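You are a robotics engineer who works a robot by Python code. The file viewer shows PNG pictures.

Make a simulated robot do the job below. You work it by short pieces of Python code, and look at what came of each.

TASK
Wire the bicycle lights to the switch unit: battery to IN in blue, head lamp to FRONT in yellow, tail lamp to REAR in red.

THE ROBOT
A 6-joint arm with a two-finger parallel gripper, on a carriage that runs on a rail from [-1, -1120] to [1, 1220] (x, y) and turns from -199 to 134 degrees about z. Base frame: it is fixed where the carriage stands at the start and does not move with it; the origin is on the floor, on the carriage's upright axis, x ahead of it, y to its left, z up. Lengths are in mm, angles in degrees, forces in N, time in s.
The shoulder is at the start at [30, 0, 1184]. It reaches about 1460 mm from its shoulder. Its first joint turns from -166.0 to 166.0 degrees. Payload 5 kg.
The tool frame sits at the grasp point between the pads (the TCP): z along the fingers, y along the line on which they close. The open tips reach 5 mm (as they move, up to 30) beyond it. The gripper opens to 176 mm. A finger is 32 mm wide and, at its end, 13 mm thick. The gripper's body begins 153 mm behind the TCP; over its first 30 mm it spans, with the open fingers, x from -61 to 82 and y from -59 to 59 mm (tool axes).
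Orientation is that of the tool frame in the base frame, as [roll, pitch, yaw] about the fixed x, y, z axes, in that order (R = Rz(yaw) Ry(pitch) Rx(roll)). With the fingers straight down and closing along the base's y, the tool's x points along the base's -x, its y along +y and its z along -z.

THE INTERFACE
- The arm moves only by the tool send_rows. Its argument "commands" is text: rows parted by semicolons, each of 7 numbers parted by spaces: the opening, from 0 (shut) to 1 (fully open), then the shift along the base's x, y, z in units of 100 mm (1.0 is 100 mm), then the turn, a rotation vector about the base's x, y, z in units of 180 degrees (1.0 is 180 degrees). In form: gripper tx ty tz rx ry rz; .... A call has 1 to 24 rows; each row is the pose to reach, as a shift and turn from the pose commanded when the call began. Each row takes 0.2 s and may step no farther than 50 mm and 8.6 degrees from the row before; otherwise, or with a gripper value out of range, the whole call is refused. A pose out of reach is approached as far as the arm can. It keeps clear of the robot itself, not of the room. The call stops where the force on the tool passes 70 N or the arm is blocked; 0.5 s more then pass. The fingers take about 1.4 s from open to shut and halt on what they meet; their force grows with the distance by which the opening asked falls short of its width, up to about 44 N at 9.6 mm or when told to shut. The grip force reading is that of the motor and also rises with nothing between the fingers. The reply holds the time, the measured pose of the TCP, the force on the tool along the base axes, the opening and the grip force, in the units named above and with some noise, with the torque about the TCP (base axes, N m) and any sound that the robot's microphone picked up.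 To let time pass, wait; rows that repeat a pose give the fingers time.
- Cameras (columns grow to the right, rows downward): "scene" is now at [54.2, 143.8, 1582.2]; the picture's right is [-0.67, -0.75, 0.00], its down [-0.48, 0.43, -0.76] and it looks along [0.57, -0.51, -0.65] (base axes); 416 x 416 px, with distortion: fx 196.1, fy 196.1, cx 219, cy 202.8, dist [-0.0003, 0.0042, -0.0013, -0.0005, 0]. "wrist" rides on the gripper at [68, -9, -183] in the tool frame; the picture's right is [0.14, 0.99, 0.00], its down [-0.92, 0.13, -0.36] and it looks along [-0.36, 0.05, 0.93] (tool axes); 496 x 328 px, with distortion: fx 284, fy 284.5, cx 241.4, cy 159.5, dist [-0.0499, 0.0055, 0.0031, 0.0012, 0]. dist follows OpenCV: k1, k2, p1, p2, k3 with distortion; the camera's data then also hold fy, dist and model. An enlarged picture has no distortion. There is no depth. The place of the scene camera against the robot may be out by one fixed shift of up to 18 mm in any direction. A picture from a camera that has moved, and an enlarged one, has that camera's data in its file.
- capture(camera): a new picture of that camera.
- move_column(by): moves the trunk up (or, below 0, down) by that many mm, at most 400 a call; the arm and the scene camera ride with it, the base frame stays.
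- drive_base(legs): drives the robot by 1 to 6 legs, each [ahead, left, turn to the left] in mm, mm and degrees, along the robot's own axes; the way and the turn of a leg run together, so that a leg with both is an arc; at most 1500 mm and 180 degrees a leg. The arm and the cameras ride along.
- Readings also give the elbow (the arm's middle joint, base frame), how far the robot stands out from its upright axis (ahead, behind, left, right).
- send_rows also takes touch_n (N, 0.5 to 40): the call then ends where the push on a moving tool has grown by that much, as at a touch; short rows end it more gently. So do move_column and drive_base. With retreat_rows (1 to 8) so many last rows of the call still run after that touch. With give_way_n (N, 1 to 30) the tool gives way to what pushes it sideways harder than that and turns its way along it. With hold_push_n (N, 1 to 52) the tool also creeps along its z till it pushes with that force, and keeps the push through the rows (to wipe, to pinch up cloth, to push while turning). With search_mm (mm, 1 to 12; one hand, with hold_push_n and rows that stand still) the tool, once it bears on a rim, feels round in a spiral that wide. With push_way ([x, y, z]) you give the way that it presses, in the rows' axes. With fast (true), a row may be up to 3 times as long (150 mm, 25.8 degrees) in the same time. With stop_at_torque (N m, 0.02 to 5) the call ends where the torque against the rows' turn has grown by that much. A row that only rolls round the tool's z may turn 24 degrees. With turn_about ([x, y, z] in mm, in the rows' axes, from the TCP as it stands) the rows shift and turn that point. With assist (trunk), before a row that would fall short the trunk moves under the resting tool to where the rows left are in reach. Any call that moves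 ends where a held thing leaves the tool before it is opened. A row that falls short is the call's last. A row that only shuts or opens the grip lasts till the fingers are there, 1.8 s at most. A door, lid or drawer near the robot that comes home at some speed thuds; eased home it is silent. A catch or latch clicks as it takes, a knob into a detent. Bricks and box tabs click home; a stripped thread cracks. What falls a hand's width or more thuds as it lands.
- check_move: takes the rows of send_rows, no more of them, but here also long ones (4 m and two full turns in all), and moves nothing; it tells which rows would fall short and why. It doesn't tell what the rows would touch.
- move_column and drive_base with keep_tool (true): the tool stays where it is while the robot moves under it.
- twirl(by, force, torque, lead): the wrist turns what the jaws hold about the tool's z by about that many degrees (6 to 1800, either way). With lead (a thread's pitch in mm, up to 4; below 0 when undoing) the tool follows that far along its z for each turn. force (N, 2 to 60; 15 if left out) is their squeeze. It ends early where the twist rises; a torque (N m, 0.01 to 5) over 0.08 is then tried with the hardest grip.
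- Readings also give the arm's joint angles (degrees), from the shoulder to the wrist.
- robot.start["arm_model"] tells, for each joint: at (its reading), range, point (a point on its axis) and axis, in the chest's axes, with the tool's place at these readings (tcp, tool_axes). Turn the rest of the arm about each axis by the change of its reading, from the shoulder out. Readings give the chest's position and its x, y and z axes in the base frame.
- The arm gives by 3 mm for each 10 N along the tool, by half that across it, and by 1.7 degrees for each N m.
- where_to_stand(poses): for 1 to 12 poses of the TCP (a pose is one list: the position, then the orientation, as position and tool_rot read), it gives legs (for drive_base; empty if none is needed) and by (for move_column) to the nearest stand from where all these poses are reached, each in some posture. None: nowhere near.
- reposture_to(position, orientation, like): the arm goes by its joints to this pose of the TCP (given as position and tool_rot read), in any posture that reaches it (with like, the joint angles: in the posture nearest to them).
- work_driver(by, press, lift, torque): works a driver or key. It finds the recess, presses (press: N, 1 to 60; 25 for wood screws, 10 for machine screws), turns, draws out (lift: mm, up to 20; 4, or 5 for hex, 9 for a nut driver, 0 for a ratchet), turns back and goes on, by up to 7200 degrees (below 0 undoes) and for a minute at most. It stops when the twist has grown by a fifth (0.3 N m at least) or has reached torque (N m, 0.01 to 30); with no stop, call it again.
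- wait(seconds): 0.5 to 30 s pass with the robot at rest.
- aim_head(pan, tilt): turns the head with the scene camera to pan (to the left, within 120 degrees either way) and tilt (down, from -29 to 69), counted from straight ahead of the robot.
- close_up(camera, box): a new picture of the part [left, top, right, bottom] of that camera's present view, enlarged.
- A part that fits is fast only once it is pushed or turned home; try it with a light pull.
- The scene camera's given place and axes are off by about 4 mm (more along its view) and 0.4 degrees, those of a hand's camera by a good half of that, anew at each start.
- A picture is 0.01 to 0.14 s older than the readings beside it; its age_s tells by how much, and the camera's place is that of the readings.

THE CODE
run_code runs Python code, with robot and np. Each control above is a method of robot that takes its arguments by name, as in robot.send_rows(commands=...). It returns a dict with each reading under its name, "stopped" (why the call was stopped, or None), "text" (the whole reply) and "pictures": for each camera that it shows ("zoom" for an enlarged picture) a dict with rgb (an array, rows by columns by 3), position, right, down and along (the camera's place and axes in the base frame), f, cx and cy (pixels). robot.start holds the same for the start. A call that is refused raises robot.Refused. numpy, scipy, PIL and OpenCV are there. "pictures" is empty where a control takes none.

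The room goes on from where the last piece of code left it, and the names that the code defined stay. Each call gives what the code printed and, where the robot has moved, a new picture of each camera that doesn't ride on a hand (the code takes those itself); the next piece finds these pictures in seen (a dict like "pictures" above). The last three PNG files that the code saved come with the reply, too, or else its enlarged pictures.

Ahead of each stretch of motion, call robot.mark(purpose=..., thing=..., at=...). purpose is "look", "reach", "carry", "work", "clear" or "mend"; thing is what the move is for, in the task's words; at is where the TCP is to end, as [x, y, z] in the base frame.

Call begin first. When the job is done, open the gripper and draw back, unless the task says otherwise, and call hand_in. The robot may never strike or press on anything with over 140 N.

Request:
begin()

```text
The code runs in /workdir/runs/start0.
time: 0.0
position: [612.9, 136.1, 1340.4]
tool_rot: [180.0, 0.0, 180.0]
contact_force: [-0.3, 0.8, -0.4]
ft_torque: [0.01, 0.02, 0.03]
width: 176.0
grip_force: 0.0
joint angles: [-13.1, 9.2, 0.0, 104.0, 0.0, 66.7, 13.1]
elbow: [175.2, 30.8, 1817.9]
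trunk travel left (down, up): [-151.0, 199.0]
robot x, y, heading: [-1.2, 1.5, 0.2]
stands out: [674.0, 247.0, 1450.0, 1350.0]
chest position: [-0.2, 0.3, 1183.4]
chest axes: [[1.0, 0.0, 0.0], [0.0, 1.0, 0.0], [0.0, 0.0, 1.0]]
head pan, tilt: [-41.7, 40.3]
at 0 s; pictures: scene
```

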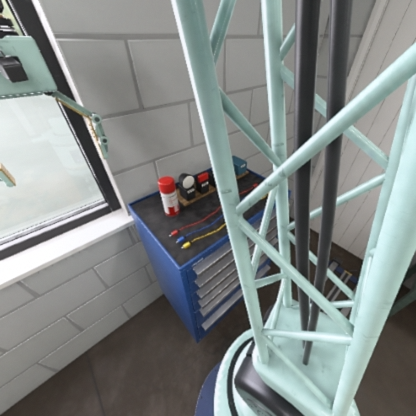

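```python
print(robot.start.keys())
for k,v in robot.start.items():
    if k not in('pictures',): print(k, v)
from PIL import Image
p=robot.start['pictures']['scene']
print({k:v for k,v in p.items() if k!='rgb'})
r=robot.close_up(camera='scene', box=[120,130,300,310])
print({k:v for k,v in r['pictures']['zoom'].items() if k!='rgb'})
print(r['pictures']['zoom']['rgb'].shape)
Image.fromarray(r['pictures']['zoom']['rgb']).save('z1.png')
r=robot.capture(camera='wrist')
Image.fromarray(r['pictures']['wrist']['rgb']).save('w.png')
r=robot.close_up(camera='scene', box=[155,160,245,250])
Image.fromarray(r['pictures']['zoom']['rgb']).save('z2.png')
```

```text
dict_keys(['stopped', 'text', 'time', 'position', 'tool_rot', 'contact_force', 'ft_torque', 'width', 'grip_force', 'joint angles', 'elbow', 'trunk travel left (down, up)', 'robot x, y, heading', 'stands out', 'chest position', 'chest axes', 'head pan, tilt', 'pictures', 'arm_model'])
stopped None
text time: 0.0
position: [612.9, 136.1, 1340.4]
tool_rot: [180.0, 0.0, 180.0]
contact_force: [-0.3, 0.8, -0.4]
ft_torque: [0.01, 0.02, 0.03]
width: 176.0
grip_force: 0.0
joint angles: [-13.1, 9.2, 0.0, 104.0, 0.0, 66.7, 13.1]
elbow: [175.2, 30.8, 1817.9]
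trunk travel left (down, up): [-151.0, 199.0]
robot x, y, heading: [-1.2, 1.5, 0.2]
stands out: [674.0, 247.0, 1450.0, 1350.0]
chest position: [-0.2, 0.3, 1183.4]
chest axes: [[1.0, 0.0, 0.0], [0.0, 1.0, 0.0], [0.0, 0.0, 1.0]]
head pan, tilt: [-41.7, 40.3]
time 0.0
position [612.9, 136.1, 1340.4]
tool_rot [180.0, 0.0, 180.0]
contact_force [-0.3, 0.8, -0.4]
ft_torque [0.01, 0.02, 0.03]
width 176.0
grip_force 0.0
joint angles [-13.1, 9.2, 0.0, 104.0, 0.0, 66.7, 13.1]
elbow [175.2, 30.8, 1817.9]
trunk travel left (down, up) [-151.0, 199.0]
robot x, y, heading [-1.2, 1.5, 0.2]
stands out [674.0, 247.0, 1450.0, 1350.0]
chest position [-0.2, 0.3, 1183.4]
chest axes [[1.0, 0.0, 0.0], [0.0, 1.0, 0.0], [0.0, 0.0, 1.0]]
head pan, tilt [-41.7, 40.3]
arm_model {'at': [-13.13, 9.25, 0.0, 104.01, 0.0, 66.74, 13.13], 'range': [[-164.0, 164.0], [-84.0, 118.0], [0.0, 0.0], [2.0, 147.0], [-164.0, 164.0], [-115.0, 115.0], [-172.0, 172.0]], 'point': [[30.0, 0.0, -178.0], [30.0, 0.0, 0.0], [60.5, 7.1, 192.3], [174.9, 33.8, 633.9], [326.9, 69.2, 615.8], [613.1, 136.0, 489.5], [613.1, 136.0, 419.5]], 'axis': [[0.0, 0.0, -1.0], [-0.2271, 0.9739, 0.0], [0.0, 0.0, 0.0], [-0.2271, 0.9739, 0.0], [0.8947, 0.2086, -0.3949], [-0.2271, 0.9739, -0.0001], [0.0, -0.0001, -1.0]], 'slides': [False, False, False, False, False, False, False], 'tcp': [613.1, 136.0, 156.5], 'tool_axes': [[-1.0, 0.0, 0.0], [0.0, 1.0, -0.0001], [0.0, -0.0001, -1.0]]}
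{'position': array([  54.2,  143.8, 1582.2]), 'right': array([-0.6655, -0.7464,  0.    ]), 'down': array([-0.4832,  0.4308, -0.7622]), 'along': array([ 0.5689, -0.5072, -0.6473]), 'f': 196.1, 'cx': 219.0, 'cy': 202.8, 'fy': 196.1, 'dist': array([-0.0003,  0.0042, -0.0013, -0.0005,  0.    ]), 'model': 'radial', 'age_s': 0.074}
{'position': array([  54.2,  143.8, 1582.2]), 'right': array([-0.6655, -0.7464,  0.    ]), 'down': array([-0.4832,  0.4308, -0.7622]), 'along': array([ 0.5689, -0.5072, -0.6473]), 'f': 453.0, 'cx': 228.4, 'cy': 167.7, 'age_s': 0.074}
(416, 416, 3)
at 0 s; pictures: z1.png, w.png, z2.png
```

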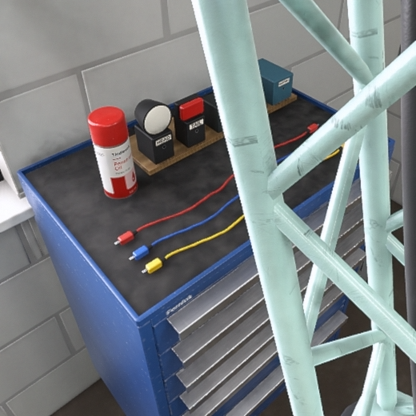

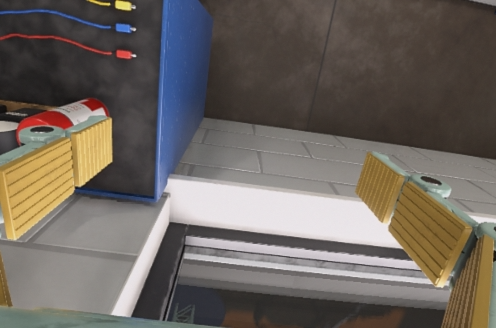

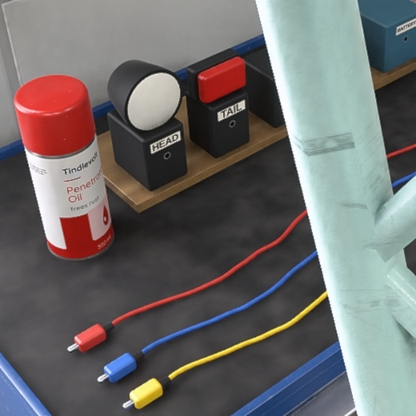

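```python
import cv2, json
from scipy.spatial.transform import Rotation as Rot
def ray(p,u,v):
    fx=p['f']; fy=p.get('fy',fx)
    if 'dist' in p and p['dist'] is not None:
        K=np.array([[fx,0,p['cx']],[0,fy,p['cy']],[0,0,1.]])
        x,y=cv2.undistortPoints(np.array([[[u,v]]],float),K,np.array(p['dist'],float))[0,0]
    else:
        x=(u-p['cx'])/fx; y=(v-p['cy'])/fy
    d=np.array(p['right'])*x+np.array(p['down'])*y+np.array(p['along'])
    return np.array(p['position'],float), d/np.linalg.norm(d)
def proj(p,X):
    d=np.array(X,float)-np.array(p['position'])
    c=np.array([d@p['right'],d@p['down'],d@p['along']])
    fx=p['f']; fy=p.get('fy',fx)
    if 'dist' in p and p['dist'] is not None:
        K=np.array([[fx,0,p['cx']],[0,fy,p['cy']],[0,0,1.]])
        return cv2.projectPoints(c[None],np.zeros(3),np.zeros(3),K,np.array(p['dist'],float))[0][0,0]
    return np.array([c[0]/c[2]*fx+p['cx'],c[1]/c[2]*fy+p['cy']])
def tri(*rs):
    A=np.zeros((3,3));b=np.zeros(3)
    for o,d in rs:
        M=np.eye(3)-np.outer(d,d);A+=M;b+=M@o
    X=np.linalg.solve(A,b)
    return X,[round(float(np.linalg.norm(np.cross(X-o,d))),2) for o,d in rs]
def onz(p,u,v,z):
    o,d=ray(p,u,v); return o+d*(z-o[2])/d[2]
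def zoom(cam,box,name=None,scale=2):
    p=robot.close_up(camera=cam,box=[float(b) for b in box])['pictures']['zoom']
    if name:
        im=Image.fromarray(p['rgb']); im=im.resize((im.width*scale,im.height*scale),Image.LANCZOS); im.save(name)
    return p
np.set_printoptions(precision=2,suppress=True)
zs0=r['pictures']['zoom']
zw0=zoom('wrist',[70,0,190,80],'zw.png',2)
print(zw0['rgb'].shape,{k:v for k,v in zw0.items() if k!='rgb'})
w0=robot.capture(camera='wrist')['pictures']['wrist']
for a,b in [((125,55),(90,338)),((123,28),(120,367)),((123,5),(146,393))]:
    print(tri(ray(w0,*a),ray(zs0,*b)))
zs1=zoom('scene',[215,140,295,220],'z2.png')
zs2=zoom('scene',[165,160,235,230],'z1.png')
```

```text
(324, 496, 3) {'position': array([ 545.2,  127.7, 1523.8]), 'right': array([-0.14,  0.99, -0.  ]), 'down': array([0.92, 0.13, 0.36]), 'along': array([ 0.36,  0.05, -0.93]), 'f': 1067.5, 'cx': 681.0, 'cy': 625.3, 'age_s': 0.09}
(array([581.55, -83.64, 959.11]), [6.35, 6.35])
(array([534.26, -85.77, 961.35]), [7.41, 7.41])
(array([495.7 , -86.34, 961.68]), [7.15, 7.15])
at 0 s; pictures: zw.png, z2.png, z1.png
```

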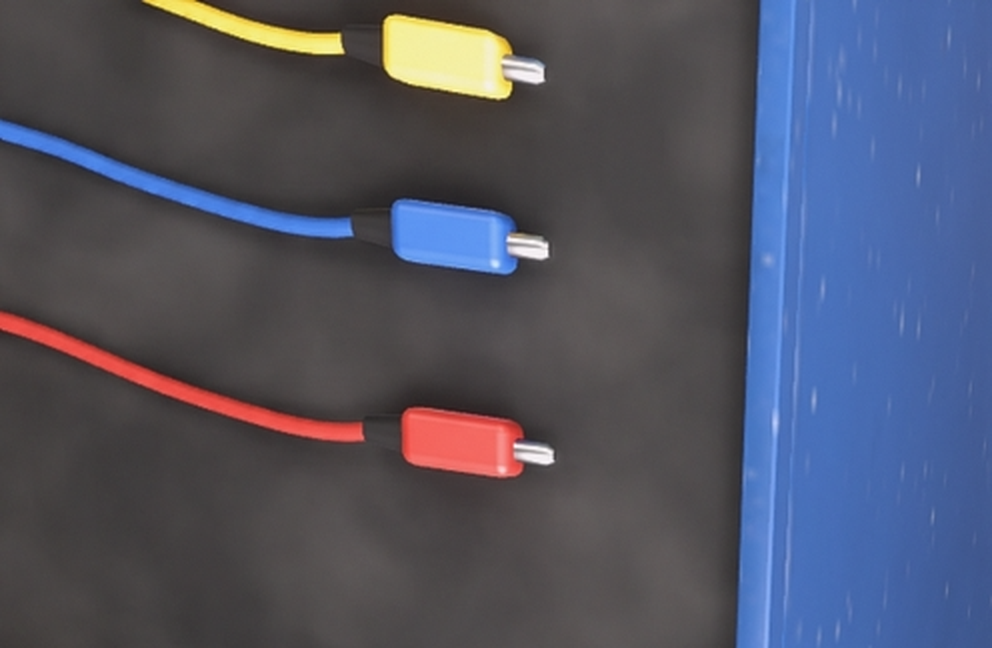

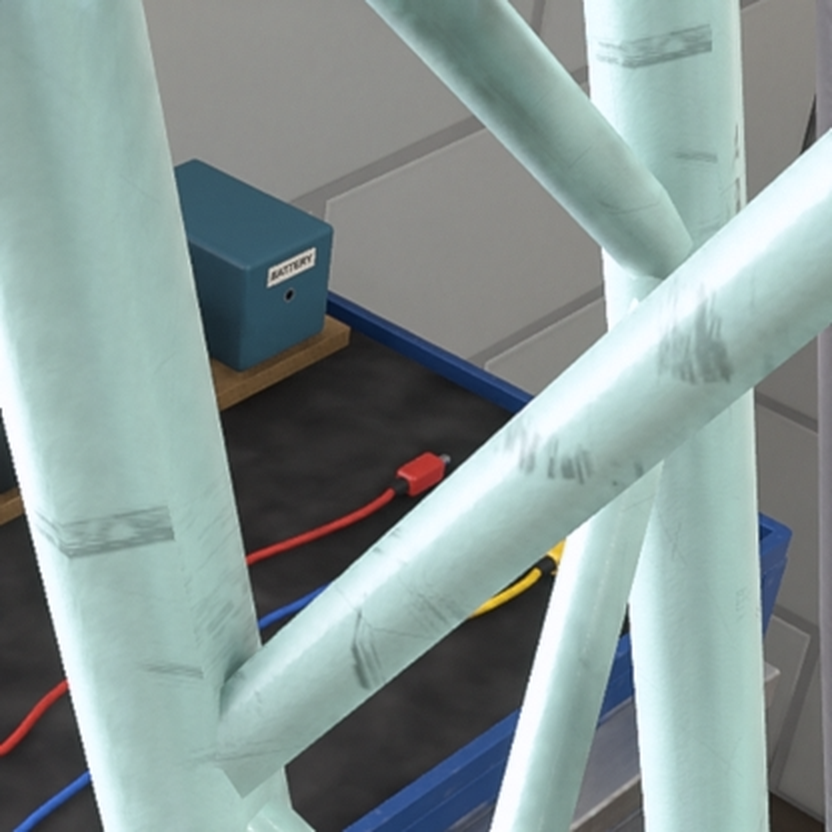

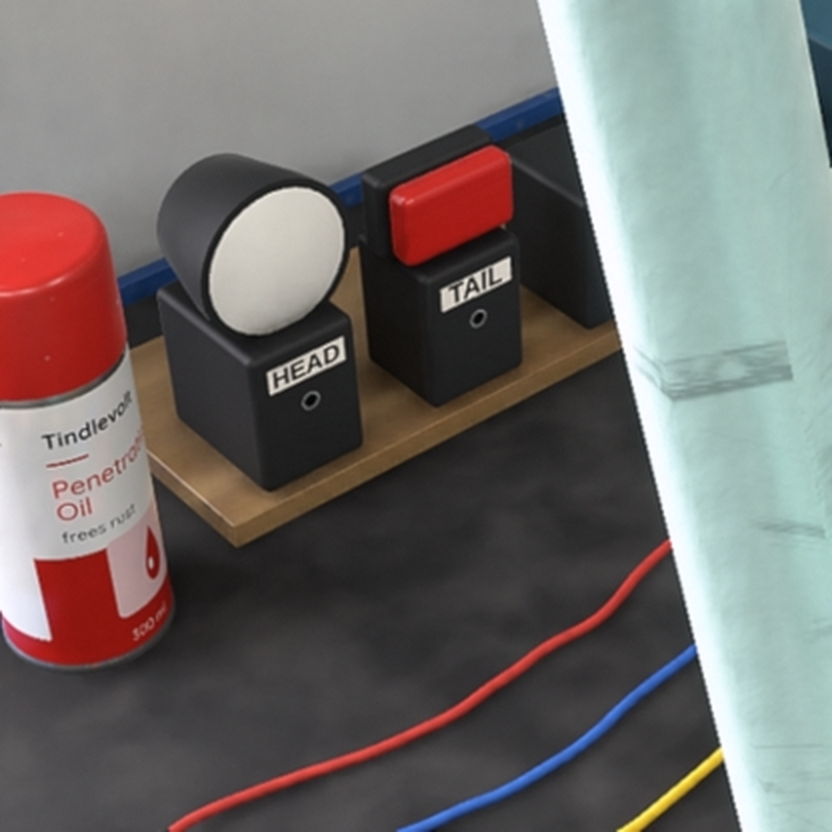

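```python
Z=953
for n,p,uv in [('board corner L',zs2,(238/2,545/2)),('board corner R',zs1,(348/2,345/2)),('can base',zs2,(85/2,620/2)),('red R',zs1,(422/2,475/2)),('yellow R',zs1,(560/2,555/2))]:
    print(n,onz(p,*uv,Z))
for n,p,uv in [('head bl',zs2,(268/2,490/2)),('head br',zs2,(361/2,444/2)),('tail bl',zs2,(437/2,405/2)),('tail br',zs2,(521/2,363/2)),('sw bl',zs2,(590/2,328/2)),('bat bl',zs1,(243/2,371/2)),('bat br',zs1,(323/2,331/2))]:
    print(n,onz(p,*uv,Z+12))
p=robot.start['pictures']['scene']
for uv in [(128,204),(181,269),(290,190)]: print(onz(p,*uv,Z+5))
```

```text
board corner L [ 699.83 -210.55  953.  ]
board corner R [ 694.29 -664.72  953.  ]
can base [ 702.56 -140.05  953.  ]
red R [ 581.2  -596.66  953.  ]
yellow R [ 489.46 -595.04  953.  ]
head bl [ 708.   -232.55  965.  ]
head br [ 706.93 -279.29  965.  ]
tail bl [ 706.8  -319.79  965.  ]
tail br [ 706.02 -366.05  965.  ]
sw bl [ 705.65 -405.9   965.  ]
bat bl [ 702.83 -585.04  965.  ]
bat br [ 701.76 -649.92  965.  ]
[891.08  -7.77 958.  ]
[422.94  -5.83 958.  ]
[ 429.47 -697.53  958.  ]
at 0 s; pictures: none, as the robot has not moved
```

```python
robot.mark(purpose='reach',thing='blue lead',at=[613,-294,1340])
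r=robot.drive_base(legs=[[0,-430,0]])
print(r['text'])
robot.mark(purpose='look',thing='switch unit',at=r['position'])
r=robot.aim_head(pan=-8,tilt=43)
print(r['text'])
s1=robot.capture(camera='scene')['pictures']['scene']
w1=robot.capture(camera='wrist')['pictures']['wrist']
Image.fromarray(w1['rgb']).resize((992,656),Image.LANCZOS).save('w.png')
```

```text
time: 2.9
position: [611.6, -289.9, 1339.5]
tool_rot: [179.9, -0.1, -179.8]
contact_force: [1.0, 0.0, 0.3]
ft_torque: [0.02, -0.01, -0.03]
width: 176.0
grip_force: 0.0
joint angles: [-13.1, 9.2, 0.0, 104.0, 0.0, 66.7, 13.1]
elbow: [175.3, -391.3, 1816.9]
trunk travel left (down, up): [-151.0, 199.0]
robot x, y, heading: [-1.8, -423.2, 0.3]
stands out: [674.0, 247.0, 1878.0, 923.0]
chest position: [-0.5, -427.1, 1183.6]
chest axes: [[1.0, 0.0031, 0.0], [-0.0031, 1.0, 0.0001], [0.0, -0.0001, 1.0]]
head pan, tilt: [-41.7, 40.3]
time: 4.2
position: [611.6, -290.4, 1339.5]
tool_rot: [179.9, -0.1, -179.8]
contact_force: [-1.8, 0.1, 0.8]
ft_torque: [0.02, 0.02, 0.0]
width: 176.0
grip_force: 0.0
joint angles: [-13.1, 9.2, 0.0, 104.0, 0.0, 66.7, 13.1]
elbow: [171.6, -393.8, 1817.9]
trunk travel left (down, up): [-151.0, 199.0]
robot x, y, heading: [-1.8, -423.7, 0.3]
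stands out: [674.0, 247.0, 1879.0, 922.0]
chest position: [-0.5, -427.6, 1183.6]
chest axes: [[1.0, 0.0031, 0.0], [-0.0031, 1.0, 0.0], [0.0, 0.0, 1.0]]
head pan, tilt: [-18.1, 42.2]
cut short: leg 1
at 4 s; pictures: scene, w.png
```

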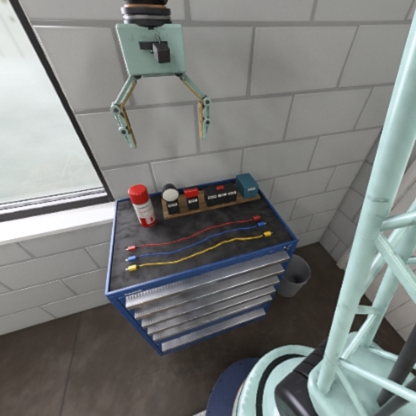

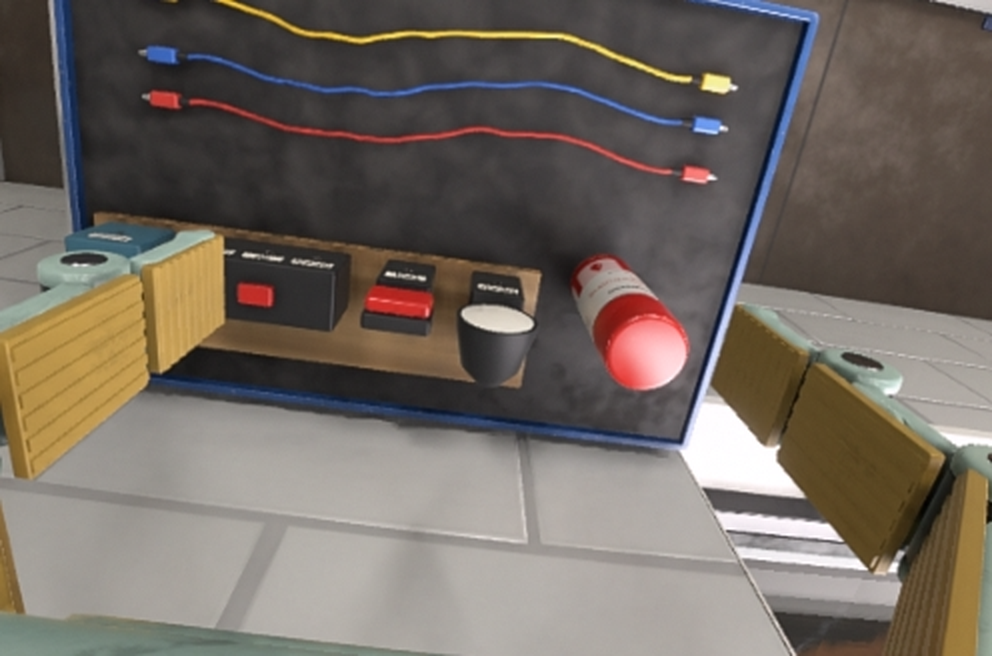

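```python
r=robot.capture(camera='scene'); print(r['text'])
s1=r['pictures']['scene']; print({k:v for k,v in s1.items() if k!='rgb'})
def zoom_at(cam,X,half,name=None,scale=2,base=None):
    p=base or robot.capture(camera=cam)['pictures'][cam]
    u,v=proj(p,X); H,W=p['rgb'].shape[:2]
    hu=half; hv=half*H/W
    u=min(max(u,hu),W-hu); v=min(max(v,hv),H-hv)
    return zoom(cam,[u-hu,v-hv,u+hu,v+hv],name,scale)
zA=zoom_at('scene',[705,-520,1000],35,'a.png',3)
zB=zoom_at('scene',[705,-300,1020],35,'b.png',3)
zG=zoom_at('scene',[611,-290,1450],80,'c.png',2)
```

```text
taken
{'position': array([  71.9, -248.3, 1579. ]), 'right': array([-0.31, -0.95,  0.  ]), 'down': array([-0.64,  0.21, -0.74]), 'along': array([ 0.7 , -0.23, -0.67]), 'f': 196.1, 'cx': 219.0, 'cy': 202.8, 'fy': 196.1, 'dist': array([-0.,  0., -0., -0.,  0.]), 'model': 'radial', 'age_s': 0.081}
at 4 s; pictures: a.png, b.png, c.png
```

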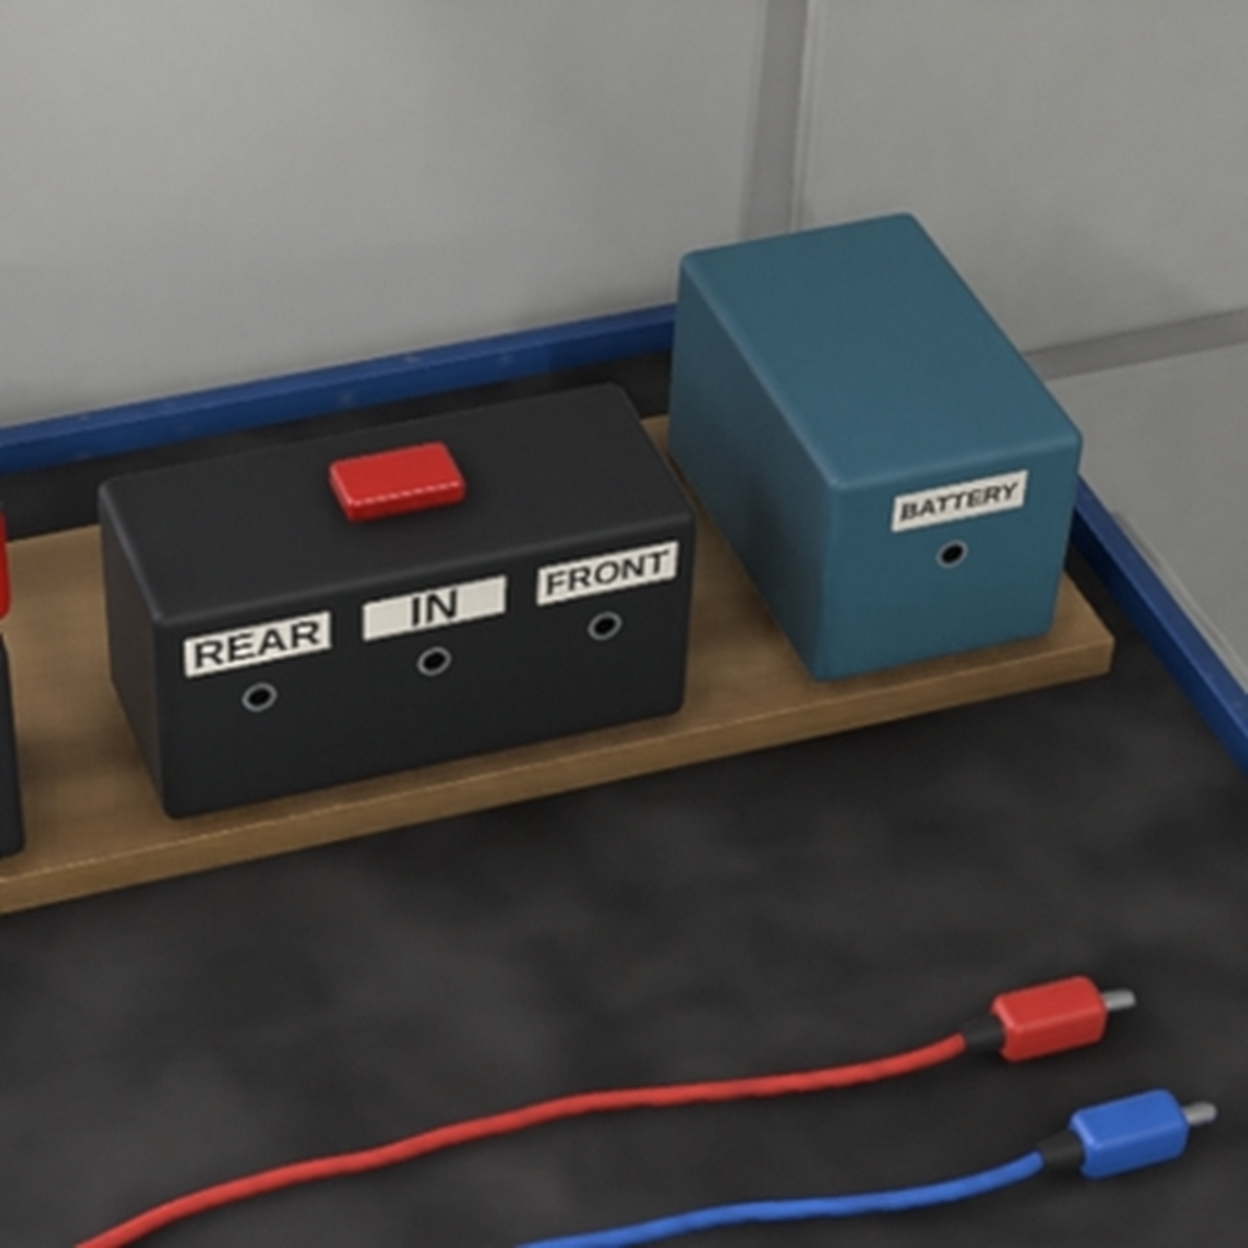

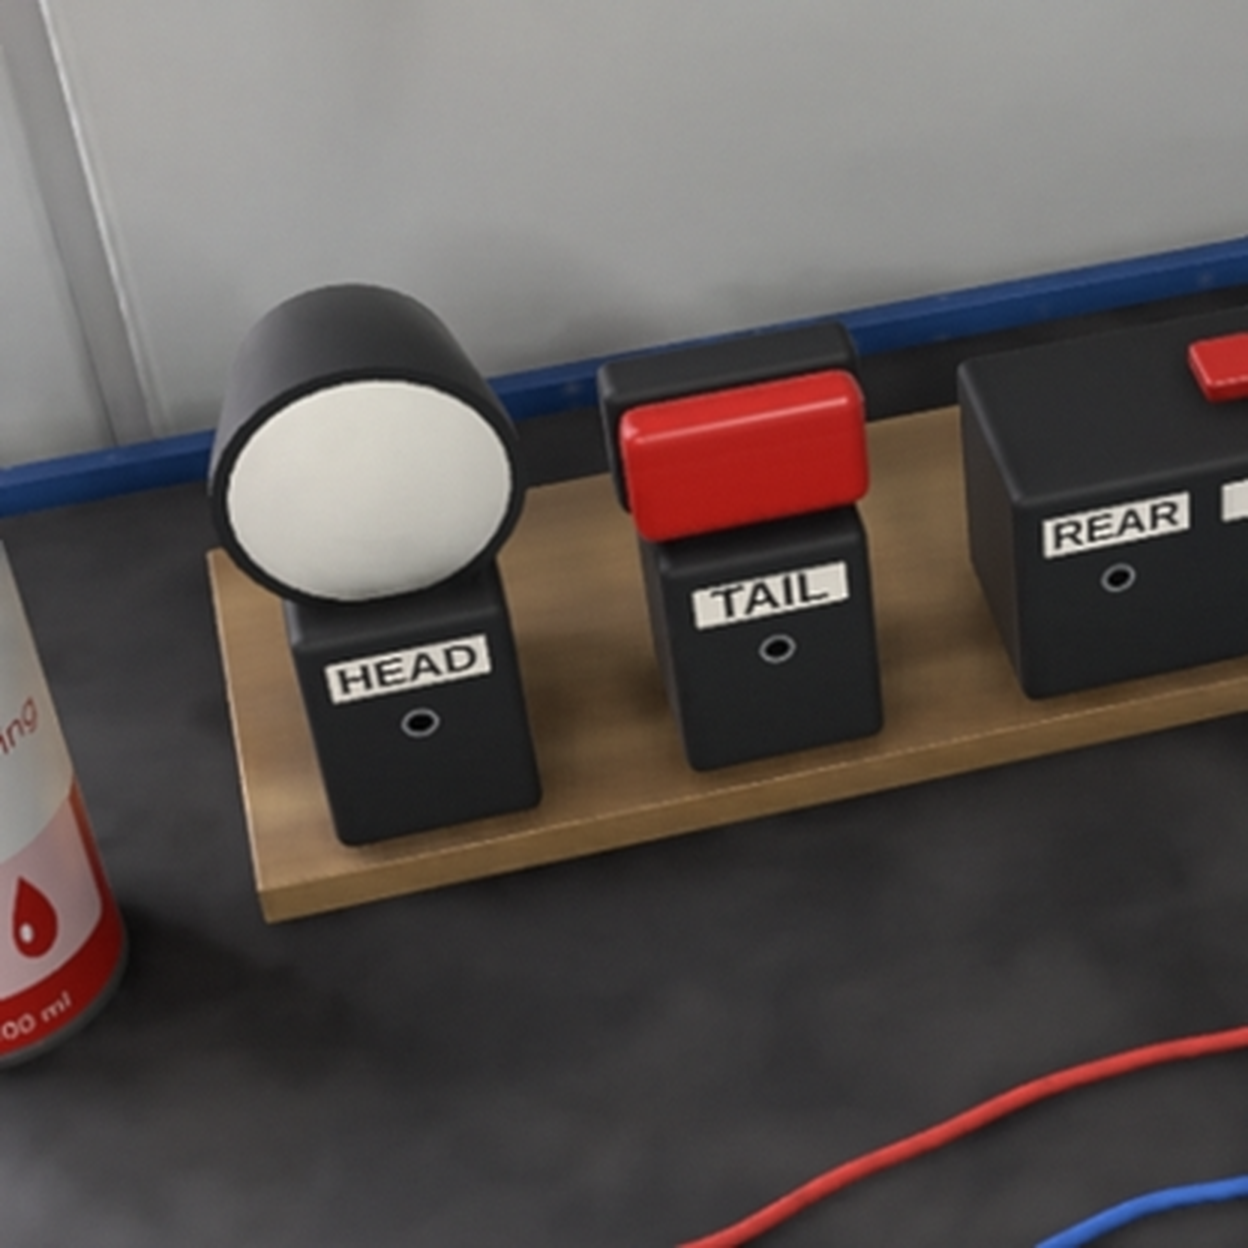

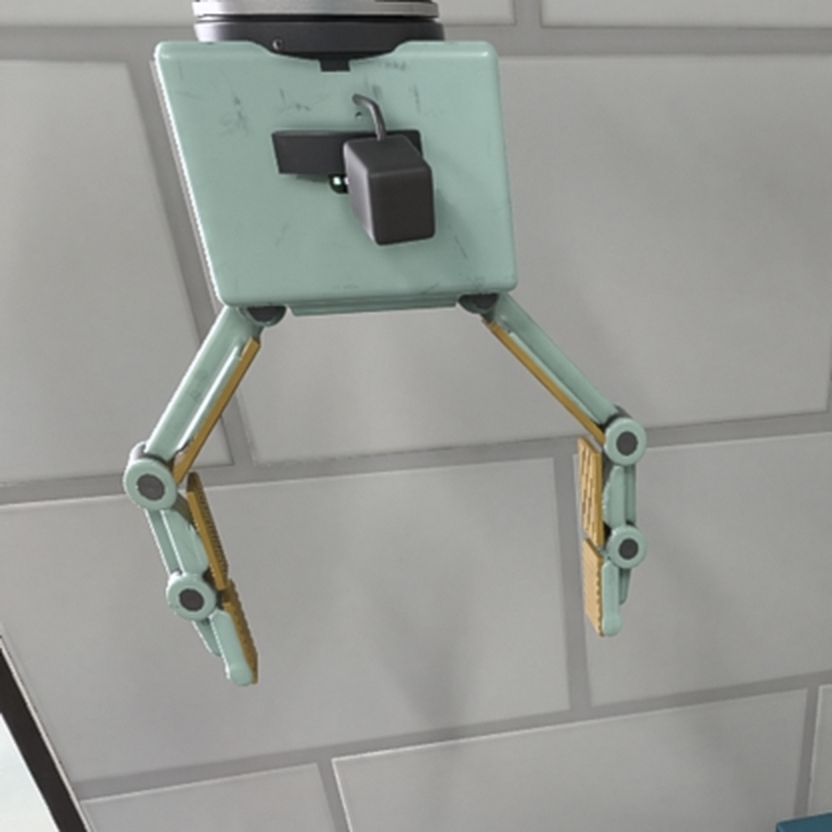

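```python
def px(u,v,s): return ((u+0.5)/s-0.5,(v+0.5)/s-0.5)
print('HEAD',tri(ray(zs2,*px(311,400,2)),ray(zB,*px(420,722,3))))
print('TAIL',tri(ray(zs2,*px(478,318,2)),ray(zB,*px(777,648,3))))
print('BAT',tri(ray(zs1,*px(289,296,2)),ray(zA,*px(952,553,3))))
zwL=zoom('wrist',[310,30,400,100],'a.png',2)
zwR=zoom('wrist',[45,0,135,60],'b.png',2)
zwF=zoom('wrist',[0,100,160,206],'c.png',2)
r1=robot.wait(seconds=0.5) if False else None
print({k:v for k,v in zwL.items() if k!='rgb'},zwL['rgb'].shape)
```

```text
HEAD (array([ 693.18, -248.55, 1012.87]), [0.38, 0.38])
TAIL (array([ 693.05, -333.66, 1012.46]), [0.39, 0.39])
BAT (array([ 692.04, -604.73, 1011.09]), [0.86, 0.86])
{'position': array([ 543.3, -298.5, 1524.3]), 'right': array([-0.14,  0.99,  0.  ]), 'down': array([0.92, 0.13, 0.36]), 'along': array([ 0.36,  0.05, -0.93]), 'f': 1252.0, 'cx': -263.1, 'cy': 587.9, 'age_s': 0.097} (324, 496, 3)
at 4 s; pictures: a.png, b.png, c.png
```

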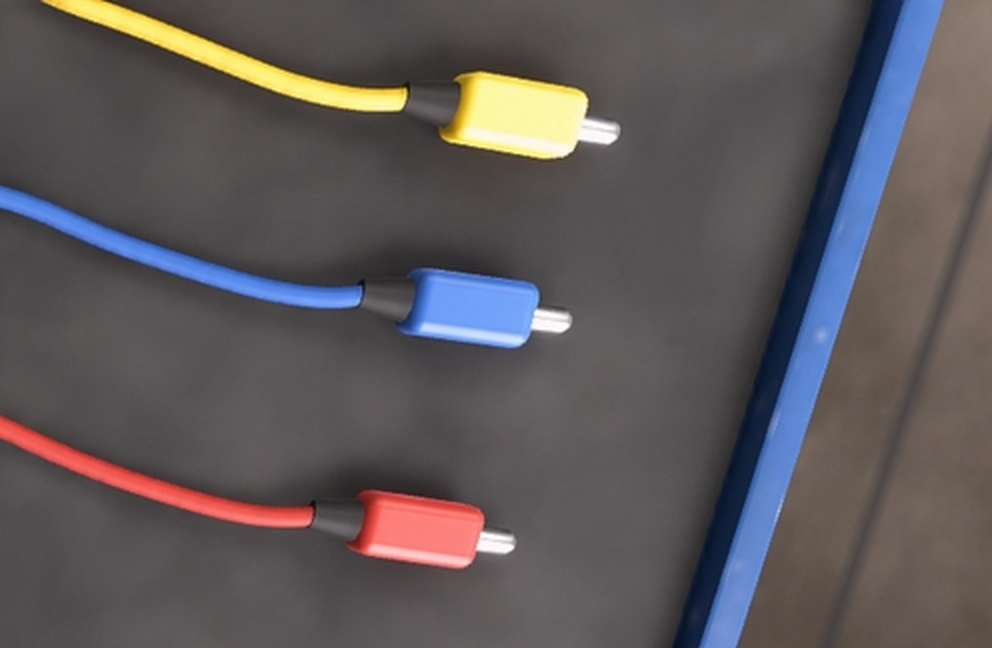

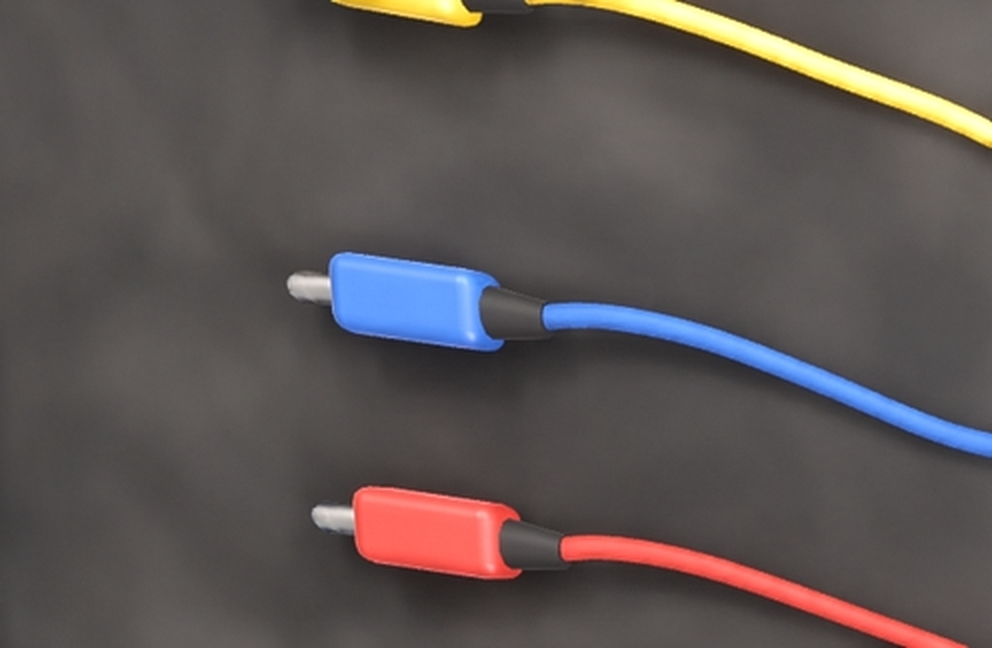

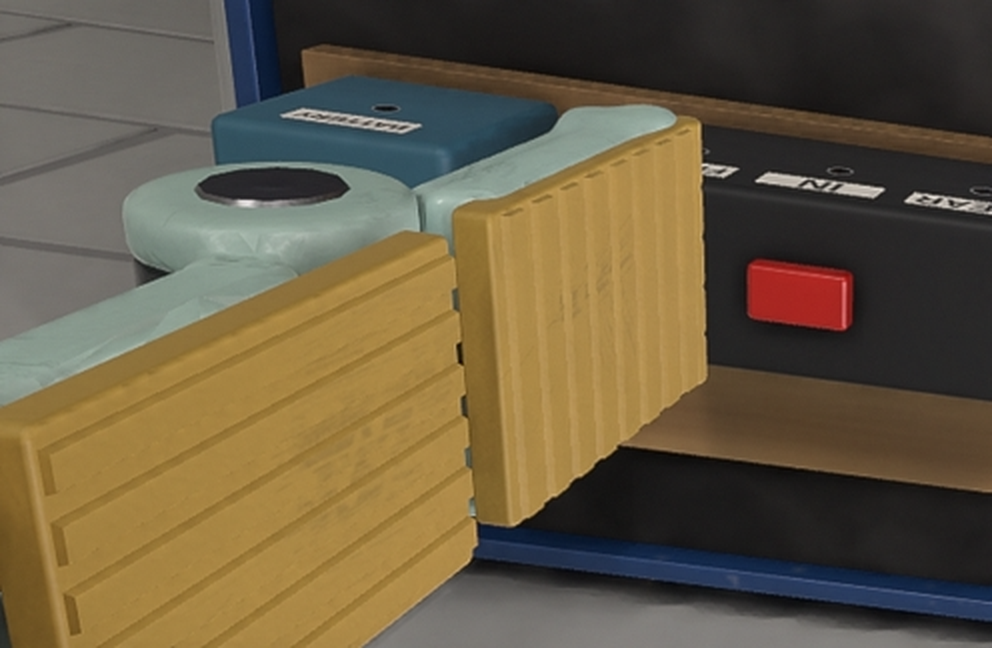

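```python
P=lambda u,v:px(u,v,2)
for n,a,b in [('Y tip',(545,71),(620,132)),('B tip',(549,248),(572,321)),('R tip',(554,455),(516,542)),('Y boot',(342,44),(406,98)),('B boot',(352,227),(361,296)),('R boot',(363,432),(313,517))]:
    print(n,tri(ray(zw0,*P(*a)),ray(zwL,*P(*b))))
zz=957
for n,a in [('B tip',(287,285)),('B front',(331,289)),('B back',(484,308)),('B boot',(546,317)),('R tip',(311,516)),('R boot',(563,548))]:
    print(n,onz(zwR,*P(*a),zz))
print('BAT',tri(ray(zwF,*P(386,108)),ray(zA,*px(952,553,3))))
print('IN',tri(ray(zwF,*P(840,171)),ray(zA,*px(434,660,3))))
print('Btip',tri(ray(zwR,*P(287,285)),ray(zA,*px(1216,1110,3))))
print('Rtip',tri(ray(zwR,*P(311,516)),ray(zA,*px(1135,997,3))))
def Rm(e): return Rot.from_euler('xyz',e,degrees=True).as_matrix()
pos=np.array([611.6,-290.4,1339.5]);R=Rm([179.9,-0.1,-179.8])
for uv in [(700,120),(708,380),(488,213),(512,525),(447,240),(30,437)]:
    o,d=ray(zwF,*P(*uv)); o=R.T@(o-pos); d=R.T@d
    print(o+d*(-88-o[1])/d[1])
print(o)
for yaw in (90,-90):
  print(yaw,robot.where_to_stand(poses=[[530,-590,985,180,0,yaw],[490,-590,985,180,0,yaw],[530,-90,985,180,0,yaw],[490,-90,985,180,0,yaw],[670,-605,1030,180,0,180],[670,-250,1030,180,0,180]])['text'])
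```

```text
Y tip (array([496.31, -68.22, 970.  ]), [0.35, 0.35])
B tip (array([533.22, -67.17, 970.32]), [0.46, 0.46])
R tip (array([578.89, -65.8 , 970.64]), [0.66, 0.66])
Y boot (array([ 496.82, -113.66,  971.06]), [0.8, 0.8])
B boot (array([ 534.87, -112.56,  971.14]), [0.67, 0.67])
R boot (array([ 579.88, -111.03,  971.92]), [0.67, 0.67])
B tip [ 541.04 -623.    957.  ]
B front [ 540.58 -615.04  957.  ]
B back [ 539.83 -587.35  957.  ]
B boot [ 539.75 -576.11  957.  ]
R tip [ 580.67 -621.79  957.  ]
R boot [ 579.69 -574.91  957.  ]
BAT (array([ 701.15, -614.42, 1006.89]), [5.65, 5.65])
IN (array([ 702.56, -473.18, 1005.36]), [6.02, 6.02])
Btip (array([ 541.12, -614.8 ,  959.78]), [5.74, 5.74])
Rtip (array([ 580.35, -613.47,  959.98]), [5.76, 5.76])
[ 15.66 -88.    -0.65]
[-16.22 -88.    -0.6 ]
[ 17.02 -88.   -43.65]
[-13.91 -88.   -43.74]
[ 16.45 -88.   -50.  ]
[ 17.19 -88.   -93.42]
[  68.65   -7.54 -184.69]
90 legs: []
by: 0.0
-90 legs: []
by: 0.0
at 4 s; pictures: scene
```

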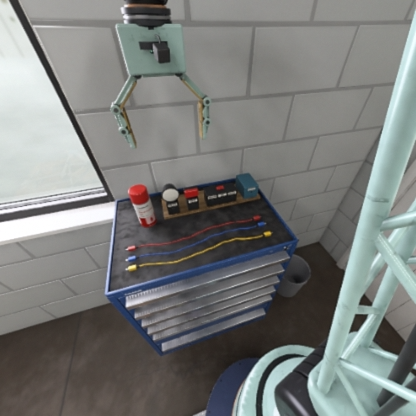

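```python
from scipy.spatial.transform import Slerp
from scipy.ndimage import gaussian_filter1d
class S: pass
S.pos=np.array([611.6,-290.2,1339.5]); S.R=Rm([180,0,-179.8]); S.g=1.0
def Ryaw(yaw,tilt=0): return Rm([180,0,yaw])@Rot.from_euler('y',tilt,degrees=True).as_matrix()
def rows_of(poses):
    out=[]
    for g,p,R in poses:
        t=(np.array(p)-S.pos)/100; rv=Rot.from_matrix(R@S.R.T).as_rotvec()/np.pi
        out.append(' '.join('%.5f'%v for v in [g,*t,*rv]))
    return '; '.join(out)
def brief(r):
    print({k:r.get(k) for k in ('time','stopped','position','tool_rot','contact_force','ft_torque','width','grip_force')})
    known=('time','position','tool_rot','contact_force','ft_torque','width','grip_force','joint angles','elbow','trunk','robot x','stands out','chest','head pan')
    for l in r['text'].split('\n'):
        if not l.startswith(known): print('   >>',l)
def send(poses,**kw):
    r=robot.send_rows(commands=rows_of(poses),**kw)
    S.g,S.pos,S.R=poses[-1][0],np.array(poses[-1][1],float),poses[-1][2]
    S.last=r; brief(r); return r
def path(wps,R1=None,g=None,vmax=42,rot_span=(0,1),blend=25,n=None,nmin=3):
    pts=np.array([S.pos]+[np.array(w,float) for w in wps])
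    seg=np.linalg.norm(np.diff(pts,axis=0),axis=1); s=np.r_[0,np.cumsum(seg)]
    N=max(int(s[-1]*2),10); ss=np.linspace(0,s[-1],N)
    q=np.stack([np.interp(ss,s,pts[:,i]) for i in range(3)],1)
    if len(wps)>1:
        ext=np.vstack([2*q[0]-q[:0:-1],q,2*q[-1]-q[-2::-1]])
        q=gaussian_filter1d(ext,blend,axis=0)[N-1:2*N-1]
    l=np.r_[0,np.cumsum(np.linalg.norm(np.diff(q,axis=0),axis=1))]
    R1=S.R if R1 is None else R1; g=S.g if g is None else g
    rv=Rot.from_matrix(R1@S.R.T).as_rotvec()
    for n_ in ([n] if n else range(nmin,25)):
        t=np.arange(1,n_+1)/n_; u=0.65*(1-np.cos(np.pi*t))/2+0.35*t
        Pp=np.stack([np.interp(u*l[-1],l,q[:,i]) for i in range(3)],1)
        w=np.clip((t-rot_span[0])/(rot_span[1]-rot_span[0]),0,1); w=0.35*(1-np.cos(np.pi*w))/2+0.65*w
        st=np.linalg.norm(np.diff(np.vstack([S.pos,Pp]),axis=0),axis=1).max()
        sr=np.degrees(np.linalg.norm(rv))*np.diff(np.r_[0,w]).max()
        if st<=vmax and sr<=8.3: break
    return [(g,Pp[i],Rot.from_rotvec(rv*w[i]).as_matrix()@S.R) for i in range(len(t))]
ps=path([[534,-98,1130],[534,-98,1050]],Ryaw(-88),g=26/176,rot_span=(0,0.9),blend=50)
print(len(ps)); print(robot.check_move(commands=rows_of(ps))['text'])
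```

```text
15
every row is in reach
at 4 s; pictures: scene
```

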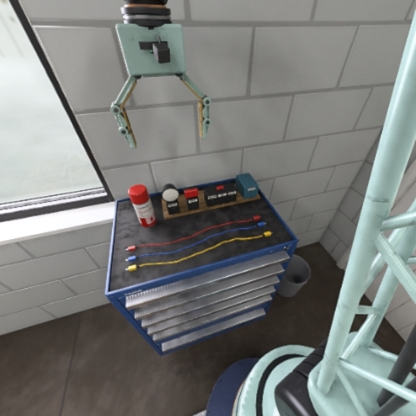

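```python
robot.mark(purpose='reach',thing='blue lead, left plug',at=[534,-98,990])
r=send(ps); print(r['joint angles'])
def wr(name=None):
    p=robot.capture(camera='wrist')['pictures']['wrist']
    if name: Image.fromarray(p['rgb']).resize((992,656),Image.LANCZOS).save(name)
    return p
w2=wr('a.png'); r2=r
z2a=zoom_at('wrist',[534,-92,968],42,'b.png',2,w2)
z2b=zoom_at('wrist',[534,-98,1030],50,'c.png',2,w2)
print(r.keys(), r['pictures'].keys())
```

```text
{'time': 7.6, 'stopped': None, 'position': [533.9, -97.2, 1051.7], 'tool_rot': [-180.0, 0.1, -87.9], 'contact_force': [-0.8, 0.0, 0.4], 'ft_torque': [0.01, -0.02, 0.0], 'width': 25.9, 'grip_force': 0.0}
   >> joints allow a turn about the tool's z of: [230.0, -110.0]
[-33.1, 24.6, 0.0, 122.7, 0.1, 32.6, -59.0]
dict_keys(['stopped', 'text', 'time', 'position', 'tool_rot', 'contact_force', 'ft_torque', 'width', 'grip_force', 'joint angles', 'elbow', "joints allow a turn about the tool's z of", 'trunk travel left (down, up)', 'robot x, y, heading', 'stands out', 'chest position', 'chest axes', 'head pan, tilt', 'pictures']) dict_keys([])
at 8 s; pictures: scene, a.png, b.png, c.png
```

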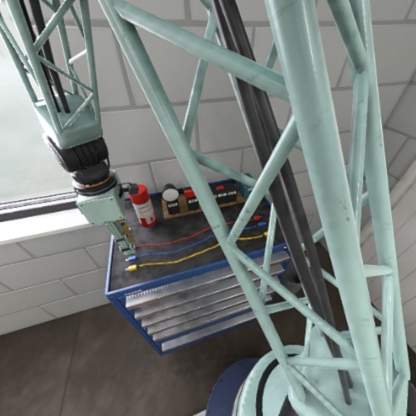

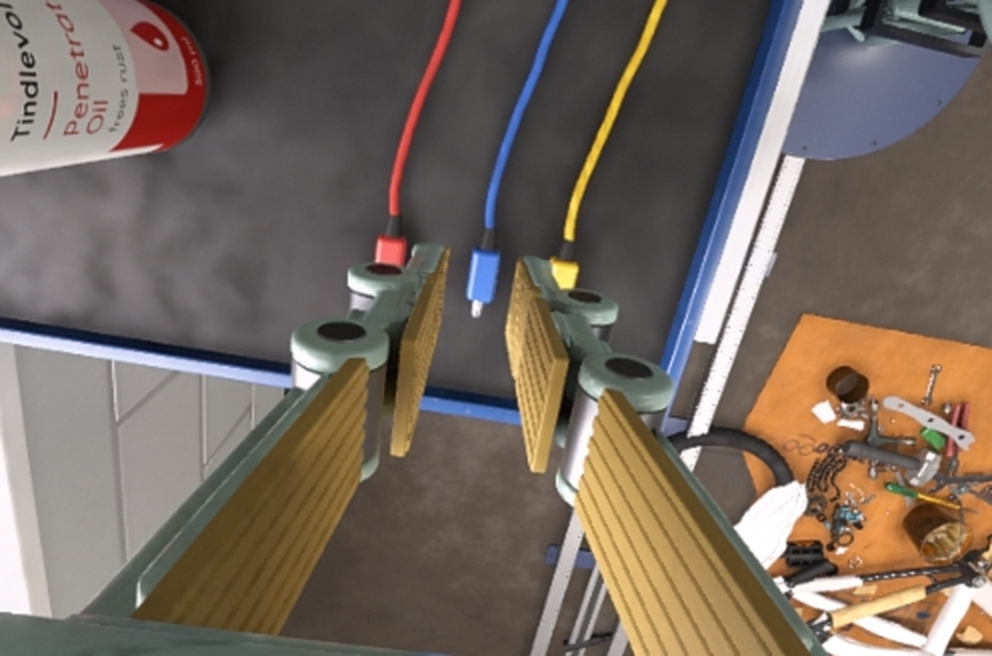

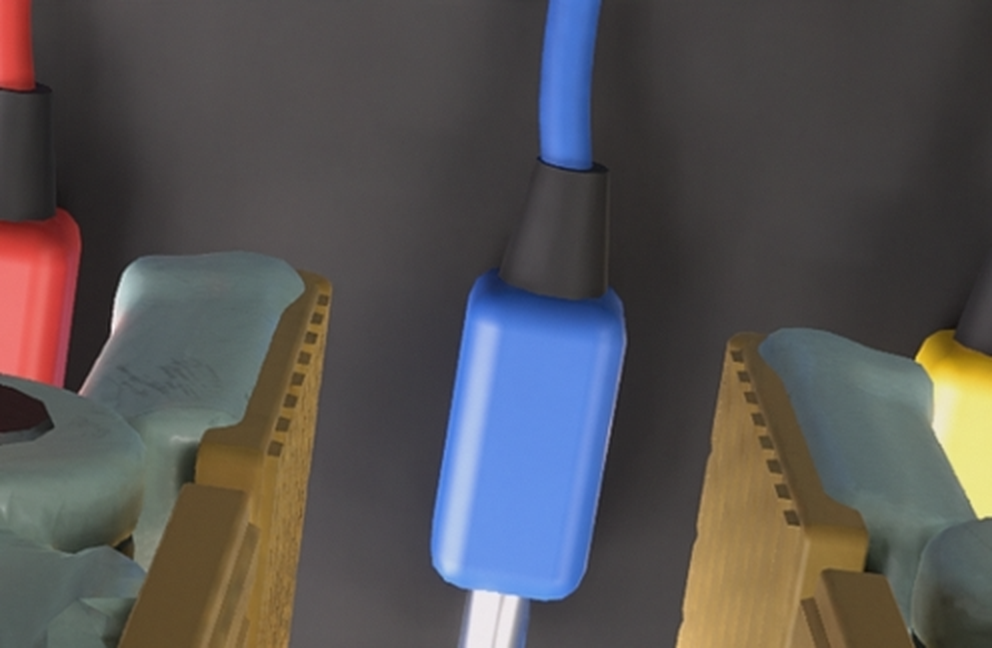

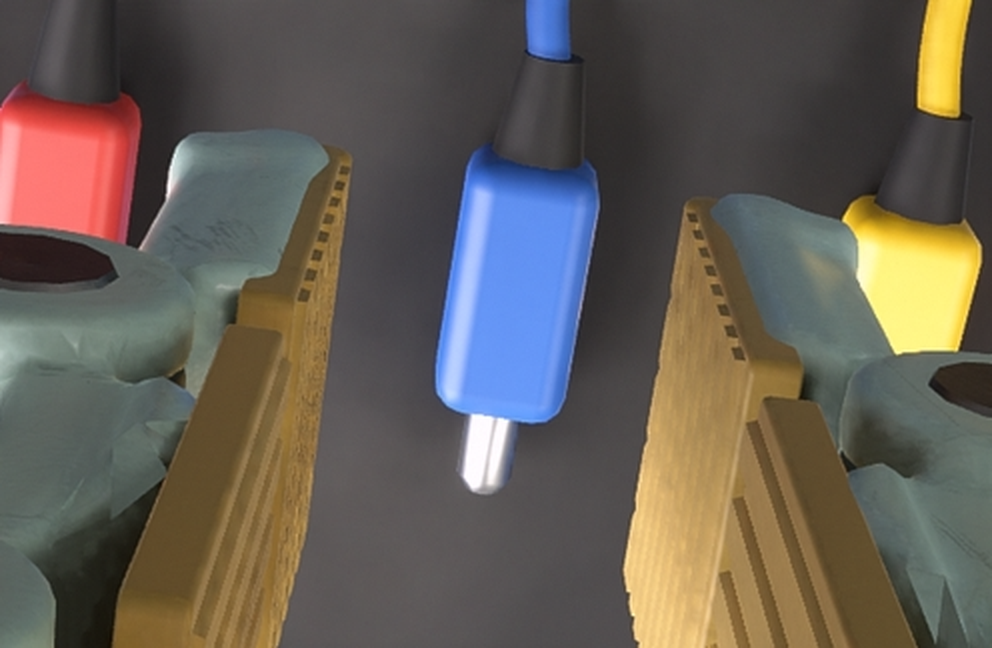

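```python
print('tip',tri(ray(zw0,*P(549,248)),ray(zwL,*P(572,321)),ray(z2b,*P(483,490))), tri(ray(zwL,*P(572,321)),ray(z2b,*P(483,490))))
print('boot',tri(ray(zw0,*P(352,227)),ray(zwL,*P(361,296)),ray(z2b,*P(552,55))),tri(ray(zwL,*P(361,296)),ray(z2b,*P(552,55))),tri(ray(zw0,*P(352,227)),ray(z2b,*P(552,55))))
print('Yboot',tri(ray(zw0,*P(342,44)),ray(zwL,*P(406,98)),ray(z2b,*P(942,113))))
def toolray(p,r,u,v):
    R=Rm(r['tool_rot']); o,d=ray(p,*P(u,v)); return R.T@(o-np.array(r['position'])),R.T@d
def hit(od,i,val): o,d=od; return o+d*(val-o[i])/d[i]
for uv in [(352,157),(685,206),(293,305),(750,365),(624,570)]:
    od=toolray(z2b,r2,*uv); print(uv,hit(od,0,16 if uv[1]<500 else -16))
print(od[0])
for uv in [(483,492),(497,415),(540,165),(552,55),(441,350),(574,370),(465,190),(598,210),(459,455),(513,460)]:
    print(uv,onz(z2b,*P(*uv),970))
```

```text
tip (array([532.11, -65.88, 973.98]), [1.65, 2.69, 3.52]) (array([530.32, -55.52, 948.09]), [2.95, 2.95])
boot (array([ 533.54, -110.79,  974.28]), [2.08, 2.76, 4.05]) (array([ 531.32, -101.04,  939.02]), [2.45, 2.45]) (array([ 533.36, -108.86,  980.01]), [2.33, 2.33])
Yboot (array([ 495.9 , -111.89,  974.87]), [2.05, 2.88, 3.86])
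(352, 157) [ 16.   -12.33   8.29]
(685, 206) [16.   11.32  7.17]
(293, 305) [ 16.   -13.82 -27.54]
(750, 365) [ 16.    13.18 -27.46]
(624, 570) [-16.    12.24  16.95]
[  65.2    -7.6  -182.51]
(483, 492) [529.44 -61.35 970.  ]
(497, 415) [529.45 -69.81 970.  ]
(540, 165) [529.75 -96.   970.  ]
(552, 55) [ 530.53 -106.86  970.  ]
(441, 350) [536.15 -75.62 970.  ]
(574, 370) [522.67 -75.86 970.  ]
(465, 190) [536.53 -92.26 970.  ]
(598, 210) [523.35 -92.53 970.  ]
(459, 455) [532.51 -64.9  970.  ]
(513, 460) [527.03 -65.31 970.  ]
at 8 s; pictures: none, as the robot has not moved
```

```python
np.set_printoptions(precision=4,suppress=True)
for p in (w0,zw0,w1,zwL,zwR,w2,z2a,z2b): print(p['position'],p['right'],p['down'],p['along'])
for i in range(4):
    rr=robot.capture(camera='wrist'); p=rr['pictures']['wrist']; print(p['position'],p['right'],p['along'],rr.keys())
for p,pos,e in ((w0,[612.9,136.1,1340.4],[180,0,180]),(w1,[611.6,-290.2,1339.5],[179.9,-0.1,-179.8]),(w2,r2['position'],r2['tool_rot'])):
    R=Rm(e); print(R.T@(p['position']-np.array(pos)),R.T@p['right'],R.T@p['along'])
np.set_printoptions(precision=2,suppress=True)
```

```text
[ 545.2  127.7 1523.8] [-0.1373  0.9905 -0.0002] [0.9234 0.128  0.362 ] [ 0.3586  0.0495 -0.9322]
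[ 545.2  127.7 1523.8] [-0.1373  0.9905 -0.0002] [0.9234 0.128  0.362 ] [ 0.3586  0.0495 -0.9322]
[ 543.3 -298.5 1524.3] [-0.1409  0.99    0.0008] [0.9234 0.1312 0.3609] [ 0.3571  0.0516 -0.9326]
[ 543.3 -298.5 1524.3] [-0.1409  0.99    0.0008] [0.9234 0.1312 0.3609] [ 0.3571  0.0516 -0.9326]
[ 543.3 -298.5 1524.3] [-0.1409  0.99    0.0008] [0.9234 0.1312 0.3609] [ 0.3571  0.0516 -0.9326]
[ 543.9 -162.4 1234.1] [-0.9848 -0.1735  0.    ] [-0.1616  0.9173  0.3641] [-0.0632  0.3586 -0.9313]
[ 543.9 -162.4 1234.1] [-0.9848 -0.1735  0.    ] [-0.1616  0.9173  0.3641] [-0.0632  0.3586 -0.9313]
[ 543.9 -162.4 1234.1] [-0.9848 -0.1735  0.    ] [-0.1616  0.9173  0.3641] [-0.0632  0.3586 -0.9313]
[ 543.9 -162.4 1234.1] [-0.9848 -0.1735  0.    ] [-0.0632  0.3586 -0.9313] dict_keys(['stopped', 'text', 'taken', 'pictures'])
[ 543.9 -162.4 1234.1] [-0.9848 -0.1735  0.    ] [-0.0632  0.3586 -0.9313] dict_keys(['stopped', 'text', 'taken', 'pictures'])
[ 543.9 -162.4 1234.1] [-0.9848 -0.1735  0.    ] [-0.0632  0.3586 -0.9313] dict_keys(['stopped', 'text', 'taken', 'pictures'])
[ 543.9 -162.4 1234.1] [-0.9848 -0.1735  0.    ] [-0.0632  0.3586 -0.9313] dict_keys(['stopped', 'text', 'taken', 'pictures'])
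[  67.7   -8.4 -183.4] [0.1373 0.9905 0.0002] [-0.3586  0.0495  0.9322]
[  68.651    -7.7392 -184.6943] [0.1374 0.9905 0.0012] [-0.3589  0.0487  0.9321]
[  65.2042   -7.6041 -182.5141] [ 0.1373  0.9905 -0.0002] [-0.359   0.05    0.9319]
at 8 s; pictures: none, as the robot has not moved
```

```python
r3=send(path([[530.5,-95.5,1005]],Ryaw(-88.7),n=4))
w3=wr('a.png')
BOX=[196,100,296,166]
z3=zoom('wrist',[190,125,300,198],'b.png')
R=Rm(r3['tool_rot']); print(w3['position'],R.T@(w3['position']-np.array(r3['position'])))
sz3=zoom_at('scene',[528,-95,975],35,'c.png',2)
```

```text
{'time': 8.8, 'stopped': None, 'position': [531.9, -95.2, 1006.5], 'tool_rot': [179.9, 0.0, -88.8], 'contact_force': [-0.6, 0.5, -0.1], 'ft_torque': [0.03, -0.07, -0.02], 'width': 25.9, 'grip_force': 0.1}
   >> joints allow a turn about the tool's z of: [230.0, -110.0]
[ 540.8 -161.7 1189. ] [  66.67   -7.19 -182.51]
at 9 s; pictures: scene, a.png, b.png, c.png
```

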